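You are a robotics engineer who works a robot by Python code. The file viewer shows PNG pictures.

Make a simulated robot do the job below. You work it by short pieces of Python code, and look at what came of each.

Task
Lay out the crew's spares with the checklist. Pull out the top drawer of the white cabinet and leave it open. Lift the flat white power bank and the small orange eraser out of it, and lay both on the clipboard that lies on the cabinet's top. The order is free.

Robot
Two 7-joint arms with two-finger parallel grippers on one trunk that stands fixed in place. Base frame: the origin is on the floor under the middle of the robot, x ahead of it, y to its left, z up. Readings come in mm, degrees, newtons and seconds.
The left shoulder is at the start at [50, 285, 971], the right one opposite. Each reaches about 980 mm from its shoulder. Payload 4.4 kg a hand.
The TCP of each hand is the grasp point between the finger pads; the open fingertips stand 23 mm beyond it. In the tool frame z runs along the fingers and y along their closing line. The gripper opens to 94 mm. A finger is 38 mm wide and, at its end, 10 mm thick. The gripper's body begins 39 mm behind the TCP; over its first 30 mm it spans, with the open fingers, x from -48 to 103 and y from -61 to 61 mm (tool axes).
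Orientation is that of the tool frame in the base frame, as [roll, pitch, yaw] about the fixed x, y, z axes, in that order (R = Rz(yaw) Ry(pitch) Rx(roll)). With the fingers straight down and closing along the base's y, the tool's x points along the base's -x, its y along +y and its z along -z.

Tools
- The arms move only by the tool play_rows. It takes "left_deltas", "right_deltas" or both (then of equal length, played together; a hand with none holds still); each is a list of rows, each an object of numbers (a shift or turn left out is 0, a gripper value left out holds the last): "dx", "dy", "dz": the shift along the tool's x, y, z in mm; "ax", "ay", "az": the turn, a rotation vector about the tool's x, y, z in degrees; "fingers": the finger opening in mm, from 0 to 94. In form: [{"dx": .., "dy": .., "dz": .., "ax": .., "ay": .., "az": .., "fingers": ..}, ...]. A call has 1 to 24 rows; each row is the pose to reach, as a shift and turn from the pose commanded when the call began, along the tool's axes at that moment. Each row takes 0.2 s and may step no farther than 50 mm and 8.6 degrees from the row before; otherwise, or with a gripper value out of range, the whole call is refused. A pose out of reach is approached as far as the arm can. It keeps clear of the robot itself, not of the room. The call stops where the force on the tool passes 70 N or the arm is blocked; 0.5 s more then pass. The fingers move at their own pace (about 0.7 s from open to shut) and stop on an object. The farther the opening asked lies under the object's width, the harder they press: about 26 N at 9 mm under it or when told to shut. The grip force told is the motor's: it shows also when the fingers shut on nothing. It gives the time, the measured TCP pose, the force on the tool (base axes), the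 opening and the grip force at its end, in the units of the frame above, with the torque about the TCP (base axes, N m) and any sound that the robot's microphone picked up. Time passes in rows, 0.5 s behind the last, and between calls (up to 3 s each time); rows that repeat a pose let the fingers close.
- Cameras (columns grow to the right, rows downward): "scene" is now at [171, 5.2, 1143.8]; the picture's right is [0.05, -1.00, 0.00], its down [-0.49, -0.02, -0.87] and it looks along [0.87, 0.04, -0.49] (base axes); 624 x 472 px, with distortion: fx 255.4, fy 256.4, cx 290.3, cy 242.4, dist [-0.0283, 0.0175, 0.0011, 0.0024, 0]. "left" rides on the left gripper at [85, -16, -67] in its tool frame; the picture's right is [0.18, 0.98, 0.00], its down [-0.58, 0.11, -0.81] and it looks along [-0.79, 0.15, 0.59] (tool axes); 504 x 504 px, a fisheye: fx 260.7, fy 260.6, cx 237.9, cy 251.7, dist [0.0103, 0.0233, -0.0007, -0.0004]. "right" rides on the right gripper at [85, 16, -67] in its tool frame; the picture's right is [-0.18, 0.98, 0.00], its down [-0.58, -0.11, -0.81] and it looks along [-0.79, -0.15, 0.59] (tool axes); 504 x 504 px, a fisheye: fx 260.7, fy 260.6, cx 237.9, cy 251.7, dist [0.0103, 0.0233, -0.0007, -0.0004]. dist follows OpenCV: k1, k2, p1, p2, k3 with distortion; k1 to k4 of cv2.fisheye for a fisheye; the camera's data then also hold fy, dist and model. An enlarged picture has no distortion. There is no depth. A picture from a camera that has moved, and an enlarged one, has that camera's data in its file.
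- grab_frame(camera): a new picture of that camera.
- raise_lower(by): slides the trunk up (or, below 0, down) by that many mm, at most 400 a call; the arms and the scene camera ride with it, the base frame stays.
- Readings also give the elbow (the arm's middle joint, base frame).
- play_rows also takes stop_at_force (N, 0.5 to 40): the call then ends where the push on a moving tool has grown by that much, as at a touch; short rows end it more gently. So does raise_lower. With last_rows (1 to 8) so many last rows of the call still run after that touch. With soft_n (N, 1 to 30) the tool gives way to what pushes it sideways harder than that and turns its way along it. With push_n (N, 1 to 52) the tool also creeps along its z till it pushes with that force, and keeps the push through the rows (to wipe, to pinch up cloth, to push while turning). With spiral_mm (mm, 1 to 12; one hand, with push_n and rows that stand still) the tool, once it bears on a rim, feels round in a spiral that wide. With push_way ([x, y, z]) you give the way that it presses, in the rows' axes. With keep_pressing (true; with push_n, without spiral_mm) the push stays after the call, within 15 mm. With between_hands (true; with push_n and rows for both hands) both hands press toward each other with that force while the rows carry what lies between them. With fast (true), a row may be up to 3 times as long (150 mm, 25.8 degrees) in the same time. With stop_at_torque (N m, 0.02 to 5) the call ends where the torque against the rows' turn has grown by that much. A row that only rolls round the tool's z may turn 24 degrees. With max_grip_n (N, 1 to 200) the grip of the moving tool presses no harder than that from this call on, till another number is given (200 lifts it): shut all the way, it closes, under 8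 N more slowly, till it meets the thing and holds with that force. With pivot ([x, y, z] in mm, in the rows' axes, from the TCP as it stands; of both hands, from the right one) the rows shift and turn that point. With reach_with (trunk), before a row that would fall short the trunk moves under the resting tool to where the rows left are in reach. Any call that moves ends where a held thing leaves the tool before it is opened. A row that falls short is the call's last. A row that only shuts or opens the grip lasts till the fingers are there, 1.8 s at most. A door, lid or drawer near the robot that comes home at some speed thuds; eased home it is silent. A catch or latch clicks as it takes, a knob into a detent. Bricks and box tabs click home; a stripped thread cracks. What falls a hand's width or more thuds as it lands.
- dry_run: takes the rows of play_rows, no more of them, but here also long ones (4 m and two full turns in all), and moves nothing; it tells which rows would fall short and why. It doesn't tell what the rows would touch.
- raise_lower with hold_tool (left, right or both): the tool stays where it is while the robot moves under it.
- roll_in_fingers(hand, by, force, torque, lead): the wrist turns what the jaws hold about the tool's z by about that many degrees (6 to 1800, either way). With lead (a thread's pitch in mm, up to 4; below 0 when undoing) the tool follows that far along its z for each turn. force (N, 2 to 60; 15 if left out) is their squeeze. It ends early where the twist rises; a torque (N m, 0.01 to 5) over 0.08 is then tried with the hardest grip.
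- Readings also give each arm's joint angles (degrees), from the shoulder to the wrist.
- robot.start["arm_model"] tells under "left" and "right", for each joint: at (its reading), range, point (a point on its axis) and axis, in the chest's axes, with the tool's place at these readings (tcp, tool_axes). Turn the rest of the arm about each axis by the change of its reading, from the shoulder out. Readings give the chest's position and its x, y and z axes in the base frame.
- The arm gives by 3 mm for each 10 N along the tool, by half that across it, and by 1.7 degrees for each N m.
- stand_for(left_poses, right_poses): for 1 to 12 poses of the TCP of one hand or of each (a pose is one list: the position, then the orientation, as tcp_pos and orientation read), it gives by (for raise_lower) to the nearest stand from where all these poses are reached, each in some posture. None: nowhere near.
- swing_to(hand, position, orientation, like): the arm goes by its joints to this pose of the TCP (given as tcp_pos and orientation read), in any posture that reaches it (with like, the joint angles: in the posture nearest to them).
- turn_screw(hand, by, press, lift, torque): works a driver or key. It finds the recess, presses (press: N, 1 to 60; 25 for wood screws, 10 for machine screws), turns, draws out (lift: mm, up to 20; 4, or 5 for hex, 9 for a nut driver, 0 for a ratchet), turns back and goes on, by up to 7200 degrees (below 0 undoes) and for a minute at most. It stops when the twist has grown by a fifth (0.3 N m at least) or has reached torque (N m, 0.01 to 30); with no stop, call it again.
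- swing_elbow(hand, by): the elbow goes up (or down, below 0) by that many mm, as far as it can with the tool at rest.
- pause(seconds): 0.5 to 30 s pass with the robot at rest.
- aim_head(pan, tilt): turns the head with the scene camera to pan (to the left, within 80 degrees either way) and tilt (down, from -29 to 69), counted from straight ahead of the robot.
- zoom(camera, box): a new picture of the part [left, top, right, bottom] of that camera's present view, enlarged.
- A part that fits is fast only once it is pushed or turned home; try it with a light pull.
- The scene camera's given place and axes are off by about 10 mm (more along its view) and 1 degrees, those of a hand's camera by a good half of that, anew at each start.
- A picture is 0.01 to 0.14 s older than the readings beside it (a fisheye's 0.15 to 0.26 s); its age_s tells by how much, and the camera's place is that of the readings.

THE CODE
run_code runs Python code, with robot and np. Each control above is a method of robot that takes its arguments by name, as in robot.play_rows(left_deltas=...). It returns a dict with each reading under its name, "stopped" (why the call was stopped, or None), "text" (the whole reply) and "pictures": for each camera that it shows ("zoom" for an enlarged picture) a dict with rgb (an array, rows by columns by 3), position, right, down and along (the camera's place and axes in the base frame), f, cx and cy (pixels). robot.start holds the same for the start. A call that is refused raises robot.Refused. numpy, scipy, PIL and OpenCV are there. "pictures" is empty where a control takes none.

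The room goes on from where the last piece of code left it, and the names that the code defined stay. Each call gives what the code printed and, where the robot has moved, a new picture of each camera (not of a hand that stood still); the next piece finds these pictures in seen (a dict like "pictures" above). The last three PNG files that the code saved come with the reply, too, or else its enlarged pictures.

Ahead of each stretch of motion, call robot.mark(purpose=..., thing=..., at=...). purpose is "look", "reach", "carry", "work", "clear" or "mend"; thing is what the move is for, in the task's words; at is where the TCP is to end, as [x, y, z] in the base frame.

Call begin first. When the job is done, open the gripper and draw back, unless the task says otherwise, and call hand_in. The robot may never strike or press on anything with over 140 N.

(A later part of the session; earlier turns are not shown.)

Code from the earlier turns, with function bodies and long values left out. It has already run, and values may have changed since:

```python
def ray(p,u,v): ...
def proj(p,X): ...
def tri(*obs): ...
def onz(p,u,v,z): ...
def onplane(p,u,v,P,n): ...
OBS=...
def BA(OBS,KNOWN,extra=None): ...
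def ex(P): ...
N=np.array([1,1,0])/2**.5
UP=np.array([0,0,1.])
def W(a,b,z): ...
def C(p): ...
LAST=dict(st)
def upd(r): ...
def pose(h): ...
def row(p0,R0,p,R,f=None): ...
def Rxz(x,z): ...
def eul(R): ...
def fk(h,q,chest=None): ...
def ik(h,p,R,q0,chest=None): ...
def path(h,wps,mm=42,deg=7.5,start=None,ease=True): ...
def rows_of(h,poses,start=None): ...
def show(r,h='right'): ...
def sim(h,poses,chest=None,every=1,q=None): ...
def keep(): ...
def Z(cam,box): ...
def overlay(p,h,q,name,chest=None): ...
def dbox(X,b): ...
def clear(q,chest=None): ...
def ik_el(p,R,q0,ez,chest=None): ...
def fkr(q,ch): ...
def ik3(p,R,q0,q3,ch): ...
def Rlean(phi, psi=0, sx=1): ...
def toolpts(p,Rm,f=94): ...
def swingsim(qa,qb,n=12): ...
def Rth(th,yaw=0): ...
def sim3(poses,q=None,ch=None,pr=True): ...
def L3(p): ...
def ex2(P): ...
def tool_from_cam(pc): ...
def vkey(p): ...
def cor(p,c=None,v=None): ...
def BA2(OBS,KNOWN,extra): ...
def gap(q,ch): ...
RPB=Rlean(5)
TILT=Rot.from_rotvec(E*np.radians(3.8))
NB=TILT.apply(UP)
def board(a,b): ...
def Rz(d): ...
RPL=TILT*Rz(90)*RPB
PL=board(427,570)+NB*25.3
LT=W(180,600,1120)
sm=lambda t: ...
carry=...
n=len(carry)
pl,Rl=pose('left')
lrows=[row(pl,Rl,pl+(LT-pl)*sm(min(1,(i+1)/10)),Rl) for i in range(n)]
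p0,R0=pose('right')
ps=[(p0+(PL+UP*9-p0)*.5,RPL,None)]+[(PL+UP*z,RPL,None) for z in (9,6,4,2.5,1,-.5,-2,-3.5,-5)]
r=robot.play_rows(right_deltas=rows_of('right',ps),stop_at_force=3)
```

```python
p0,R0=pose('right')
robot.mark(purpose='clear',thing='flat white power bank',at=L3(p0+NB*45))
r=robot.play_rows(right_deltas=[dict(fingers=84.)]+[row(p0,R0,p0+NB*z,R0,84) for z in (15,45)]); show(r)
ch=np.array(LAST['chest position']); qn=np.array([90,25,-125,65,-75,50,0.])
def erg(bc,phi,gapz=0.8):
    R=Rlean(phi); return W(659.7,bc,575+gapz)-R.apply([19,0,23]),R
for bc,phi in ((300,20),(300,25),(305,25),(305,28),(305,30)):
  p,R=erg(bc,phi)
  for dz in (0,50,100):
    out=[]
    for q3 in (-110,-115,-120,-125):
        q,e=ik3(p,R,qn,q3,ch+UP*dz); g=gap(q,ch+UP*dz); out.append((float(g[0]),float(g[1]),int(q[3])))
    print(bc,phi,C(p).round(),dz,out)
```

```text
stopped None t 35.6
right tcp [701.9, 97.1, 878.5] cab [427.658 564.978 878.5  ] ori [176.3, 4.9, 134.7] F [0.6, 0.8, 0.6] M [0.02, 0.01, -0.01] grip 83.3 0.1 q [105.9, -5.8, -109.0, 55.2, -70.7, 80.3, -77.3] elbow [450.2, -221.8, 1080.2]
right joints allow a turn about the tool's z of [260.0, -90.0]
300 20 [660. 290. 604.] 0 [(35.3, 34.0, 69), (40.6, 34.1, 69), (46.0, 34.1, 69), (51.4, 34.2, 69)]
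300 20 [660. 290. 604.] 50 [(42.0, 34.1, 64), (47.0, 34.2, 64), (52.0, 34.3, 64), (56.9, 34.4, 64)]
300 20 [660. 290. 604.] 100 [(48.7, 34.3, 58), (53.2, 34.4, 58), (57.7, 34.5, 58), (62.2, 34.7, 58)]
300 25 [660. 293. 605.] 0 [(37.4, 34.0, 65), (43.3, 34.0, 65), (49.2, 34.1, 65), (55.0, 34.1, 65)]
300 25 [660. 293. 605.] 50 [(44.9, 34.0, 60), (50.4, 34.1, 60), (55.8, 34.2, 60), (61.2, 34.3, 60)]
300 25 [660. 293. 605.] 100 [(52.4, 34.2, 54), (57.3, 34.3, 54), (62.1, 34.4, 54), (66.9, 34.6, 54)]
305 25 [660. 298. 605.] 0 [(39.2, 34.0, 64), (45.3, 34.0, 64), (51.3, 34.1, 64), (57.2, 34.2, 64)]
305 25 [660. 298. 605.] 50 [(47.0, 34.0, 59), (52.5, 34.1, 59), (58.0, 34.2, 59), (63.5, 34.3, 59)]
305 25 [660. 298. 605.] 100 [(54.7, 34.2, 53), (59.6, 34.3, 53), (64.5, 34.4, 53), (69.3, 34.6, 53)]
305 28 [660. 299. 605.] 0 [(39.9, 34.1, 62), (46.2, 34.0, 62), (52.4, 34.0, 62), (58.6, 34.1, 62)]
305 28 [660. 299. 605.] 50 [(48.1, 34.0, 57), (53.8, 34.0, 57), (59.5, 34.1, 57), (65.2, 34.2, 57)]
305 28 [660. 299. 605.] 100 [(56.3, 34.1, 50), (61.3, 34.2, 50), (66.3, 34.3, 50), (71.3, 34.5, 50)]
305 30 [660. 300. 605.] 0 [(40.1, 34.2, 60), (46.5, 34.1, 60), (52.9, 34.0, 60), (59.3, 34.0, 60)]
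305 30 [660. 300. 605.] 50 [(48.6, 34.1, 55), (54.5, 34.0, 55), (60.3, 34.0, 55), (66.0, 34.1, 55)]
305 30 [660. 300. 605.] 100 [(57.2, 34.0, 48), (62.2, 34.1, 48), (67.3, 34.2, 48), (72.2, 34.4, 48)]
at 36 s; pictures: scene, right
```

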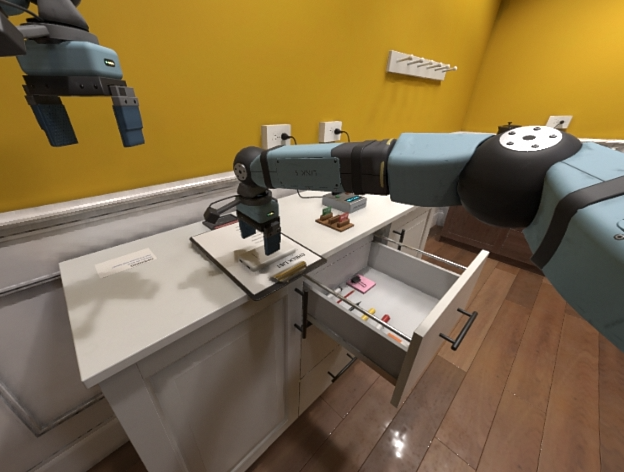

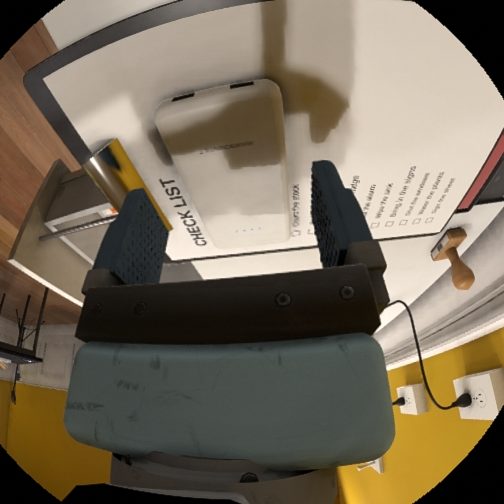

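```python
S8=keep()
GER,RER=erg(302,24)
toer=path('right',[(W(510,490,895),Rz(62)*Rlean(11),70),(W(635,330,865),Rz(12)*Rlean(20),55),(GER+UP*170,RER,48),(GER+UP*36,RER,46)],mm=44)
q=sim3(toer+[(GER,RER,46)]); print(gap(q,ch))
print(robot.dry_run(right_deltas=rows_of('right',toer+[(GER,RER,46)]))['text'])
```

```text
0 [438. 556. 882.] 82 [ 107.   -5. -110.   57.  -71.   81.  -74.] 0.0 arm 210 tool [303, 141, 490, 51, 22]
1 [459. 539. 888.] 78 [ 108.   -2. -111.   59.  -70.   83.  -68.] 0.0 arm 216 tool [285, 139, 464, 57, 28]
2 [479. 521. 892.] 75 [ 109.   -0. -113.   61.  -70.   84.  -62.] 0.0 arm 220 tool [267, 134, 440, 63, 33]
3 [499. 501. 895.] 72 [ 110.    2. -114.   63.  -70.   86.  -56.] 0.0 arm 222 tool [250, 132, 418, 65, 36]
4 [518. 481. 895.] 69 [ 111.    4. -116.   64.  -69.   87.  -50.] 0.0 arm 221 tool [233, 128, 397, 65, 36]
5 [537. 459. 894.] 67 [ 112.    7. -117.   67.  -68.   88.  -45.] 0.0 arm 219 tool [214, 126, 376, 63, 34]
6 [557. 435. 892.] 65 [ 113.    9. -119.   69.  -68.   89.  -39.] 0.0 arm 216 tool [194, 124, 355, 62, 33]
7 [576. 411. 888.] 63 [ 114.   12. -120.   71.  -67.   90.  -33.] 0.0 arm 212 tool [174, 121, 336, 71, 45]
8 [594. 387. 884.] 61 [ 114.   15. -122.   73.  -66.   90.  -28.] 0.0 arm 209 tool [154, 116, 318, 88, 72]
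9 [611. 364. 878.] 59 [ 115.   17. -123.   74.  -66.   91.  -23.] 0.0 arm 207 tool [136, 110, 302, 99, 69]
10 [626. 343. 871.] 56 [ 115.   19. -125.   75.  -65.   91.  -17.] 0.0 arm 206 tool [118, 104, 287, 95, 67]
11 [640. 322. 858.] 54 [ 114.   21. -127.   76.  -64.   92.  -12.] 0.0 arm 204 tool [97, 96, 272, 86, 71]
12 [653. 304. 823.] 51 [ 112.   23. -129.   76.  -64.   90.   -9.] 0.0 arm 186 tool [64, 73, 248, 63, 76]
13 [659. 294. 783.] 49 [ 109.   23. -130.   75.  -64.   89.   -6.] 0.0 arm 166 tool [48, 59, 223, 58, 88]
14 [660. 294. 741.] 47 [ 106.   22. -131.   74.  -65.   86.   -5.] 0.0 arm 145 tool [48, 37, 214, 61, 85]
15 [660. 294. 699.] 47 [ 102.   21. -132.   72.  -67.   83.   -4.] 0.0 arm 131 tool [47, 33, 214, 82, 89]
16 [660. 294. 657.] 46 [  98.   20. -133.   70.  -68.   81.   -5.] 0.0 arm 100 tool [47, 33, 214, 115, 109]
17 [660. 294. 641.] 46 [  97.   19. -133.   69.  -68.   80.   -5.] 0.0 arm 88 tool [47, 33, 214, 126, 120]
18 [660. 294. 605.] 46 [  93.   18. -134.   66.  -69.   77.   -5.] 0.0 arm 62 tool [47, 33, 214, 148, 148]
(np.float64(65.1), np.float64(34.4))
every row is in reach
at 36 s; pictures: scene
```

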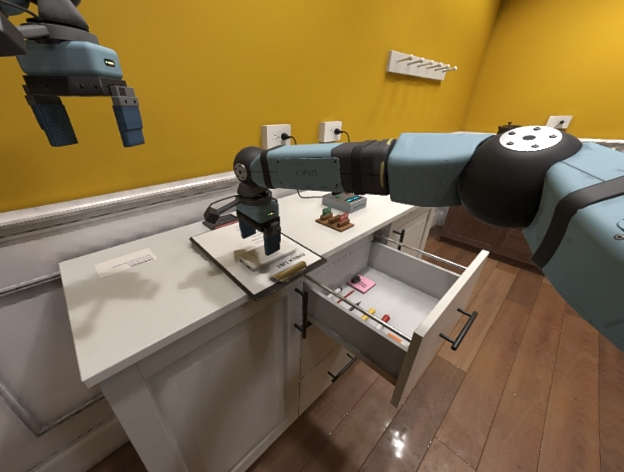

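```python
GER,RER=erg(302,20)
robot.mark(purpose='reach',thing='small orange eraser',at=L3(GER))
toer=path('right',[(W(510,490,895),Rz(62)*Rlean(10),70),(W(635,330,865),Rz(12)*Rlean(18),55),(GER+UP*170,RER,44),(GER+UP*34,RER,44)],mm=44)
r=robot.play_rows(right_deltas=rows_of('right',toer)); show(r); print(gap(np.array(r['right_joint angles']),np.array(r['chest position'])))
Z34=Z('right',[140,90,330,280]); Z35=Z('scene',[330,250,450,350])
```

```text
stopped None t 39.6
right tcp [673.9, -260.3, 637.9] cab [660.579 292.459 637.9  ] ori [-179.9, 20.2, 45.1] F [-0.3, 0.1, 0.2] M [-0.02, 0.01, -0.02] grip 44.2 0.0 q [93.7, 23.6, -125.2, 70.9, -75.1, 79.9, -2.8] elbow [440.3, -437.3, 989.7]
right joints allow a turn about the tool's z of [180.0, -170.0]
(np.float64(78.9), np.float64(34.2))
at 40 s; pictures: scene, right, 077_zoom.png, 078_zoom.png
```

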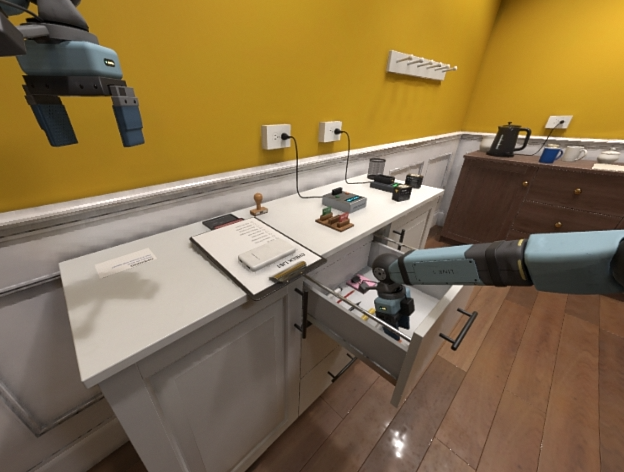

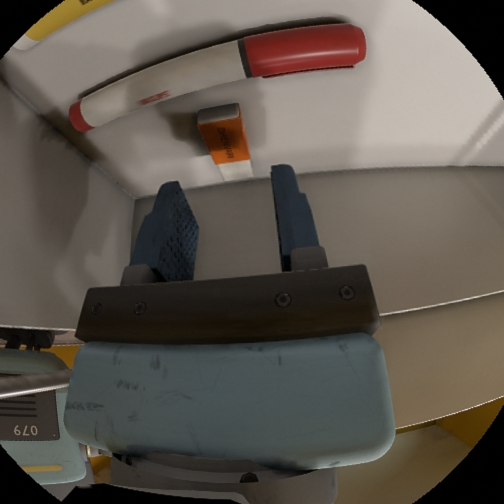

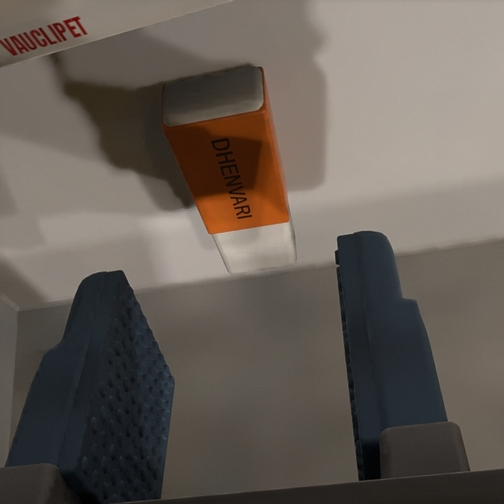

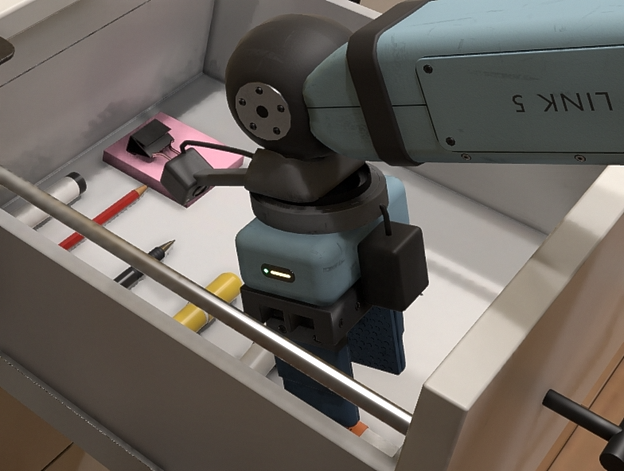

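```python
c=cor(Z34); pt,Rt=tool_from_cam(Z34); print(C(pt),eul(Rt))
for k,uv in dict(erBL=(164,126),erBR=(265,110),erSL=(208,233),erSR=(289,222)).items(): print(k,C(onz(c,*uv,585.5)),C(tri((c,*uv),*[(cor(p),u,v) for p,u,v in OBS[k]])[0]))
print(C(onz(c,262,272,585.5)),C(onz(c,262,66,575)),C(GER))
```

```text
[659.901 291.672 636.408] [-179.8890762467534, 20.148389046093335, 45.09895647361273]
erBL [650.343 313.617 585.5  ] [648.387 309.178 582.159]
erBR [671.018 312.784 585.5  ] [671.105 310.069 584.647]
erSL [649.726 277.469 585.5  ] [649.032 271.627 582.652]
erSR [671.073 276.643 585.5  ] [670.945 271.796 584.101]
[660.22  255.433 585.5  ] [671.118 313.404 575.   ] [659.7   292.012 603.911]
at 40 s; pictures: none, as the robot has not moved
```

```python
GER=W(660,291,603)
ps=path('right',[(GER,RER,None)],mm=5,ease=False)
r=robot.play_rows(right_deltas=rows_of('right',ps),stop_at_force=4); show(r); print(gap(np.array(r['right_joint angles']),np.array(r['chest position'])))
if r['right_tcp_pos'][2]<606:
    r=robot.play_rows(right_deltas=[dict(fingers=0.)],max_grip_n=14); show(r)
```

```text
stopped None t 41.4
right tcp [671.1, -259.5, 602.5] cab [658.034 291.045 602.5  ] ori [179.7, 19.9, 45.0] F [-0.4, 0.6, 1.0] M [0.02, -0.02, 0.03] grip 44.4 0.2 q [90.7, 22.9, -125.5, 69.2, -76.5, 77.3, -2.7] elbow [443.4, -435.3, 966.9]
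right joints allow a turn about the tool's z of [180.0, -170.0]
(np.float64(52.9), np.float64(34.1))
stopped None t 42.9
right tcp [671.0, -261.0, 602.9] cab [659.024 289.914 602.9  ] ori [-179.9, 19.8, 45.0] F [-0.2, 0.0, 0.6] M [0.01, -0.02, 0.0] grip 21.8 11.9 q [90.6, 22.9, -125.4, 69.1, -76.4, 77.4, -3.0] elbow [443.4, -435.3, 966.9]
left_mean force [0.07, -0.02, 0.01]
right_mean force [-0.2, -0.01, 0.61]
right joints allow a turn about the tool's z of [180.0, -170.0]
at 43 s; pictures: scene, right
```

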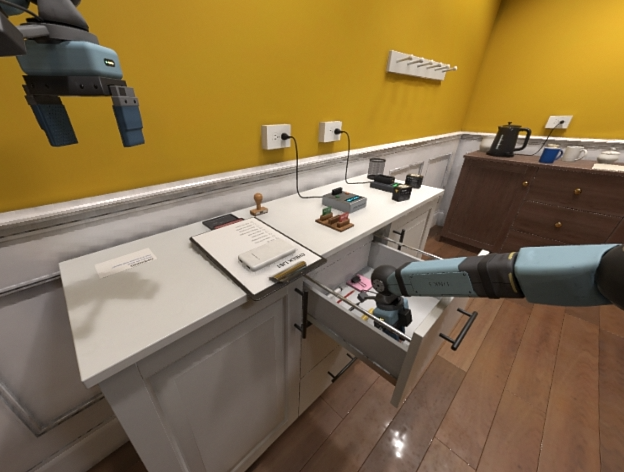

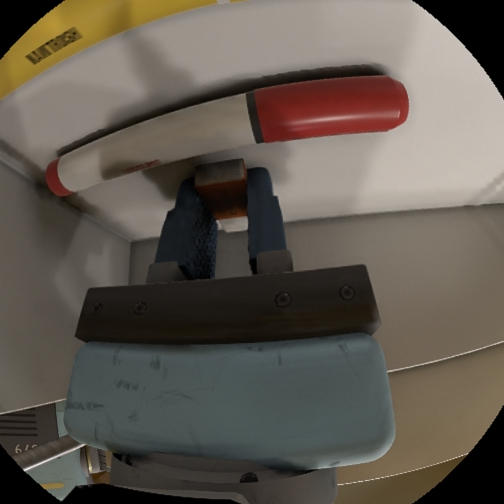

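```python
S9=keep(); p0,R0=pose('right')
def erplace(a,b,yaw):
    R=TILT*Rz(yaw); return board(a,b)+R.apply(N*10+UP*28.6),R*RER
for a,b,yaw in ((445,662,130),):
    PE,RPE=erplace(a,b,yaw)
    carry=path('right',[(W(659,293,775),RER,None),(W(630,335,870),Rz(20)*RER,None),(W(480,590,905),TILT*Rz(yaw-20)*RER,None),(PE+UP*16,RPE,None)],mm=46,deg=8.3)
    print(len(carry)); q=sim3(carry+[(PE,RPE,None)])
    print(robot.dry_run(right_deltas=rows_of('right',carry[1:]+[(PE-UP*3,RPE,None)]))['text'])
```

```text
21
0 [659. 290. 626.] None [  93.   24. -125.   71.  -76.   79.   -2.] 0.0 arm 65 tool [38, 33, 214, 137, 133]
1 [659. 290. 671.] None [  97.   25. -124.   74.  -75.   82.   -2.] 0.0 arm 100 tool [39, 33, 214, 99, 105]
2 [659. 291. 716.] None [ 100.   26. -123.   76.  -73.   85.   -2.] 0.0 arm 136 tool [40, 33, 214, 71, 92]
3 [659. 292. 761.] None [ 104.   27. -122.   77.  -72.   88.   -2.] 0.0 arm 164 tool [47, 47, 218, 62, 91]
4 [655. 299. 806.] None [ 107.   27. -121.   78.  -71.   91.   -7.] 0.0 arm 182 tool [51, 56, 235, 61, 79]
5 [644. 315. 846.] None [ 110.   25. -120.   77.  -71.   94.  -12.] 0.0 arm 199 tool [81, 83, 256, 79, 64]
6 [629. 336. 870.] None [ 111.   22. -118.   76.  -72.   95.  -19.] 0.0 arm 207 tool [110, 103, 277, 96, 66]
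7 [617. 356. 877.] None [ 111.   20. -117.   76.  -74.   95.  -25.] 0.0 arm 205 tool [125, 108, 291, 97, 65]
8 [604. 377. 883.] None [ 111.   18. -116.   75.  -76.   94.  -31.] 0.0 arm 207 tool [142, 114, 306, 92, 71]
9 [591. 399. 888.] None [ 111.   15. -116.   74.  -77.   93.  -38.] 0.0 arm 209 tool [160, 119, 321, 76, 60]
10 [578. 421. 892.] None [ 111.   13. -115.   72.  -79.   92.  -44.] 0.0 arm 212 tool [179, 123, 337, 66, 45]
11 [565. 444. 896.] None [ 111.   10. -114.   70.  -81.   90.  -51.] 0.0 arm 216 tool [200, 126, 354, 66, 39]
12 [552. 468. 899.] None [ 110.    8. -113.   68.  -82.   89.  -58.] 0.0 arm 219 tool [223, 129, 372, 69, 40]
13 [538. 492. 901.] None [ 110.    5. -112.   66.  -83.   87.  -65.] 0.0 arm 221 tool [247, 131, 390, 72, 39]
14 [524. 517. 903.] None [ 109.    2. -111.   63.  -84.   85.  -73.] 0.0 arm 222 tool [270, 134, 410, 71, 40]
15 [510. 541. 904.] None [ 108.   -0. -110.   59.  -85.   83.  -81.] 0.0 arm 223 tool [293, 137, 422, 70, 41]
16 [495. 566. 905.] None [ 107.   -3. -109.   56.  -86.   80.  -89.] 0.0 arm 223 tool [317, 139, 431, 70, 41]
17 [479. 591. 905.] None [ 106.   -6. -108.   51.  -86.   78.  -97.] 0.0 arm 223 tool [335, 142, 440, 70, 41]
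18 [463. 617. 893.] None [ 104.  -10. -107.   46.  -87.   76. -106.] 0.0 arm 210 tool [350, 135, 449, 58, 29]
19 [445. 643. 868.] None [ 101.  -14. -107.   40.  -87.   73. -115.] 0.0 arm 185 tool [365, 126, 459, 34, 5]
20 [437. 654. 858.] None [  99.  -16. -107.   37.  -87.   71. -120.] 0.0 arm 175 tool [372, 126, 465, 24, 0]
21 [437. 654. 842.] None [  98.  -16. -107.   37.  -88.   70. -119.] 0.0 arm 159 tool [369, 116, 462, 8, 0]
every row is in reach
at 43 s; pictures: scene
```

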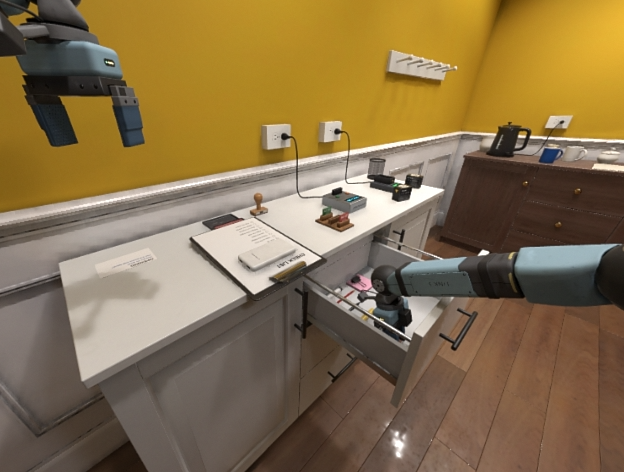

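```python
robot.mark(purpose='carry',thing='small orange eraser',at=L3(PE))
rows=rows_of('right',[(p0+UP*7,R0,None)]+carry)
r=robot.play_rows(right_deltas=rows); show(r); print(eul(RPE),C(PE))
Z36=Z('scene',[175,170,345,320])
```

```text
stopped None t 47.8
right tcp [772.5, 153.4, 856.3] cab [437.77 654.71 856.3 ] ori [177.2, 22.6, 173.9] F [0.3, 0.5, -0.4] M [0.03, -0.04, 0.01] grip 21.8 12.1 q [98.9, -16.6, -106.7, 36.2, -87.5, 71.5, -120.0] elbow [444.3, -144.3, 1028.7]
right joints allow a turn about the tool's z of [290.0, -50.0]
[176.8518643011336, 22.41417800999749, 173.86069175594105] [437.34  653.691 842.2  ]
at 48 s; pictures: scene, right, 086_zoom.png
```

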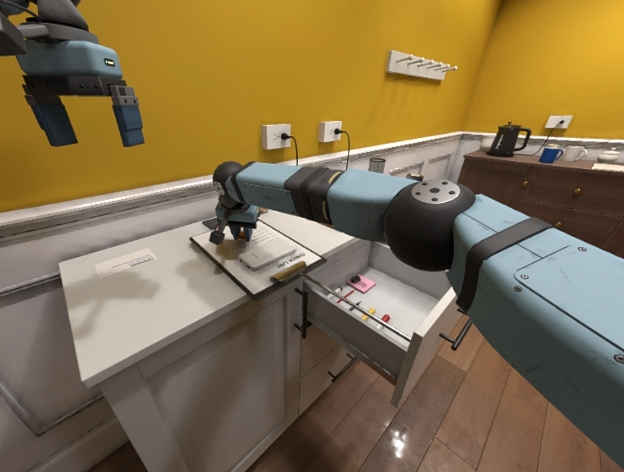

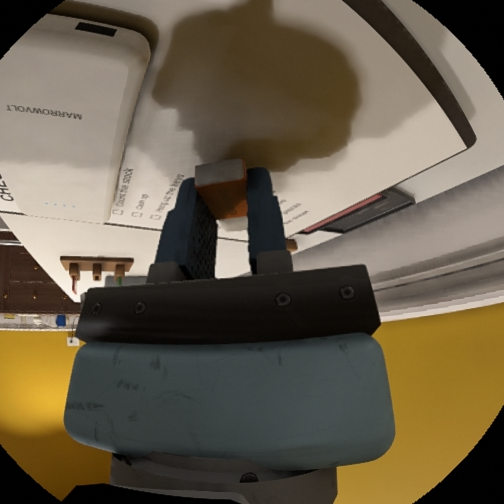

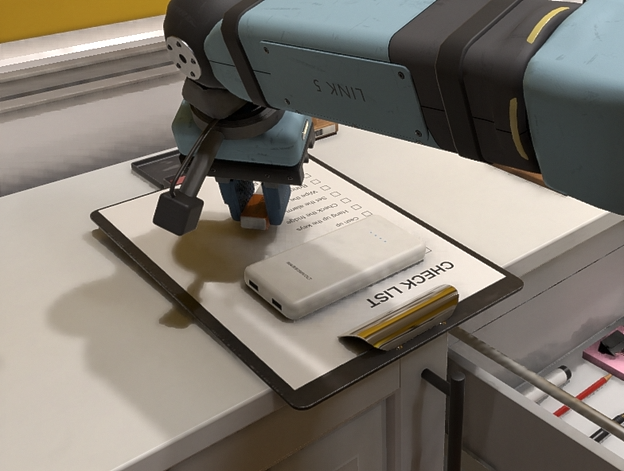

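```python
ps=[(PE+UP*z,RPE,None) for z in (10,6,3.5,2,.5,-1,-2.5,-4,-5.5)]
r=robot.play_rows(right_deltas=rows_of('right',ps),stop_at_force=2.5); show(r)
Z37=Z('scene',[205,205,310,285])
```

```text
stopped stopped in row 8 (right hand): the force on the tool changed by as much as was asked; the commanded pose now lies on the row's line, as far along as the tool got t 50.0
right tcp [770.5, 152.7, 843.4] cab [436.851 652.801 843.4  ] ori [176.6, 22.4, 173.7] F [0.7, 0.0, 0.3] M [0.02, 0.0, 0.02] grip 21.8 12.2 q [98.0, -16.1, -107.0, 37.6, -88.0, 70.3, -118.9] elbow [443.0, -151.5, 1025.5]
right joints allow a turn about the tool's z of [290.0, -50.0]
stopped in row 8 (right hand) the force on the tool changed by as much as was asked; the commanded pose now lies on the row's line, as far along as the tool got
at 50 s; pictures: scene, right, 089_zoom.png
```

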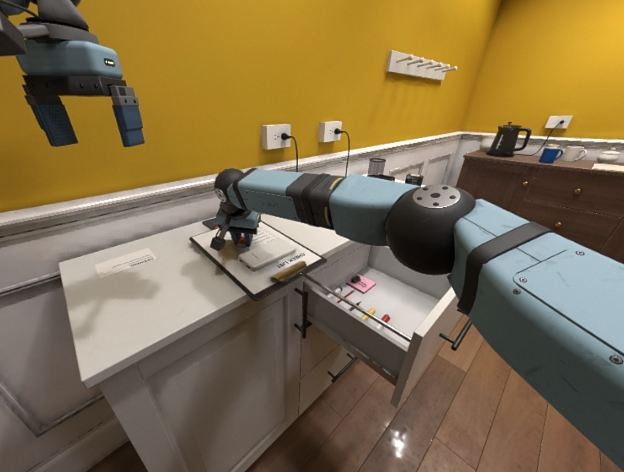

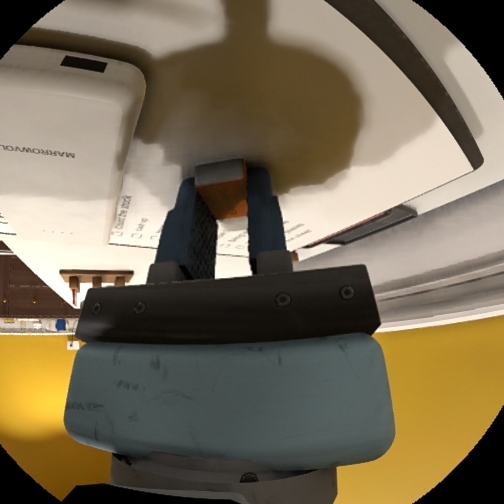

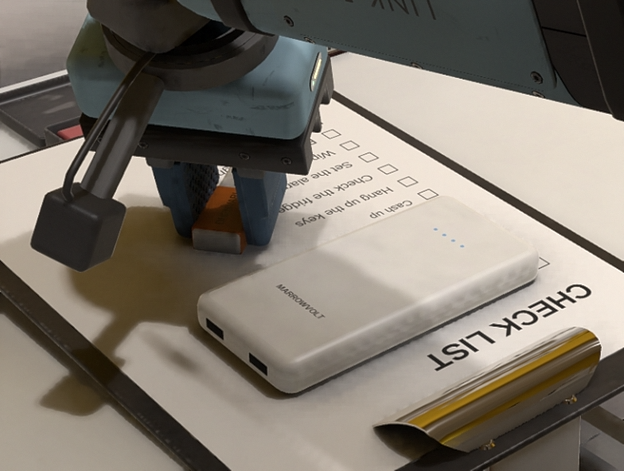

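```python
p0,R0=pose('right'); END=W(510,530,1000)
robot.mark(purpose='clear',thing='small orange eraser',at=L3(END))
LAST['right_grip_width']=42
ps=path('right',[(p0+NB*55,R0,46),(END,Rz(100)*Rlean(10),90)],mm=40)
r=robot.play_rows(right_deltas=[dict(fingers=42.)]+rows_of('right',ps)); show(r); print(r['text'])
Z38=Z('scene',[175,170,345,320]); Z39=Z('scene',[290,225,500,410]); Z40=Z('left',[20,55,240,275])
```

```text
stopped None t 52.5
right tcp [736.8, 14.2, 999.4] cab [510.955 531.037 999.4  ] ori [180.0, 9.9, 145.0] F [-0.4, 0.1, 0.2] M [-0.01, -0.01, 0.04] grip 90.0 0.1 q [110.6, -0.4, -100.8, 50.6, -77.2, 94.0, -95.8] elbow [445.1, -262.7, 1115.8]
right joints allow a turn about the tool's z of [270.0, -70.0]
t: 52.5
left_tcp_pos: [552.2, 296.3, 1119.4]
left_orientation: [180.0, -0.1, 180.0]
left_wrist_force: [0.5, 0.8, -0.1]
left_moment: [0.01, 0.0, 0.03]
left_grip_width: 94.1
left_grip_force: 0.1
left_joint angles: [126.6, 46.5, -96.8, 93.9, -63.0, 107.8, -129.8]
left_elbow: [293.6, 576.5, 1153.6]
right_tcp_pos: [736.8, 14.2, 999.4]
right_orientation: [180.0, 9.9, 145.0]
right_wrist_force: [-0.4, 0.1, 0.2]
right_moment: [-0.01, -0.01, 0.04]
right_grip_width: 90.0
right_grip_force: 0.1
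right_joint angles: [110.6, -0.4, -100.8, 50.6, -77.2, 94.0, -95.8]
right_elbow: [445.1, -262.7, 1115.8]
right joints allow a turn about the tool's z of: [270.0, -70.0]
trunk travel left (down, up): [-52.0, 511.0]
chest position: [0.8, 0.2, 972.9]
chest axes: [[1.0, -0.0001, 0.0], [0.0001, 1.0, 0.0001], [0.0, -0.0001, 1.0]]
head pan, tilt: [2.9, 29.6]
at 52 s; pictures: scene, right, 092_zoom.png, 093_zoom.png, 094_zoom.png
```

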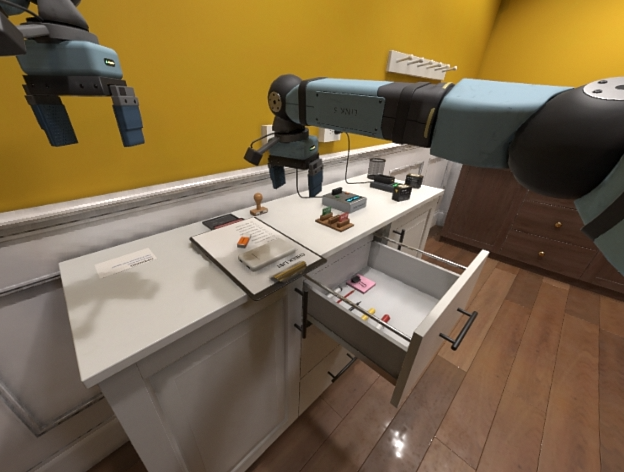

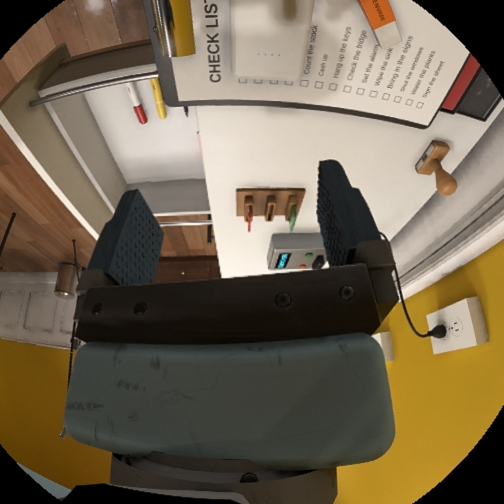

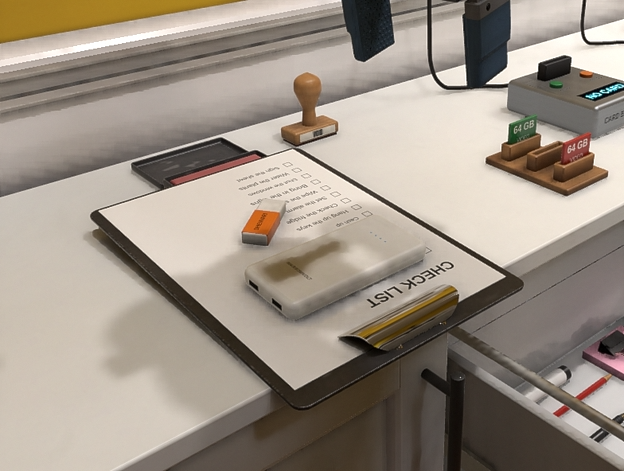

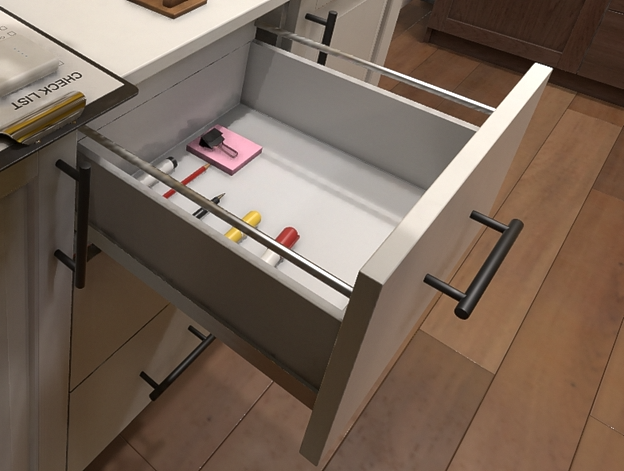

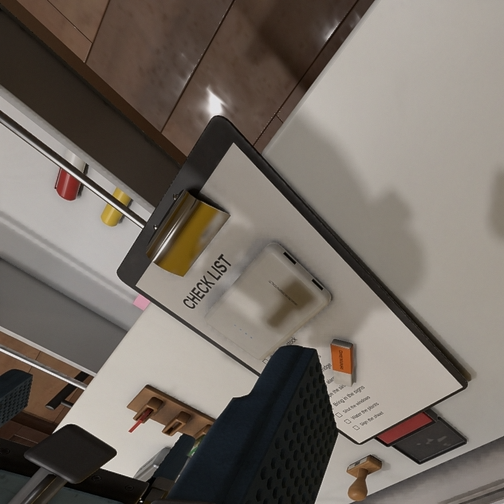

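Request:
hand_in()

```text
Handed in.
```

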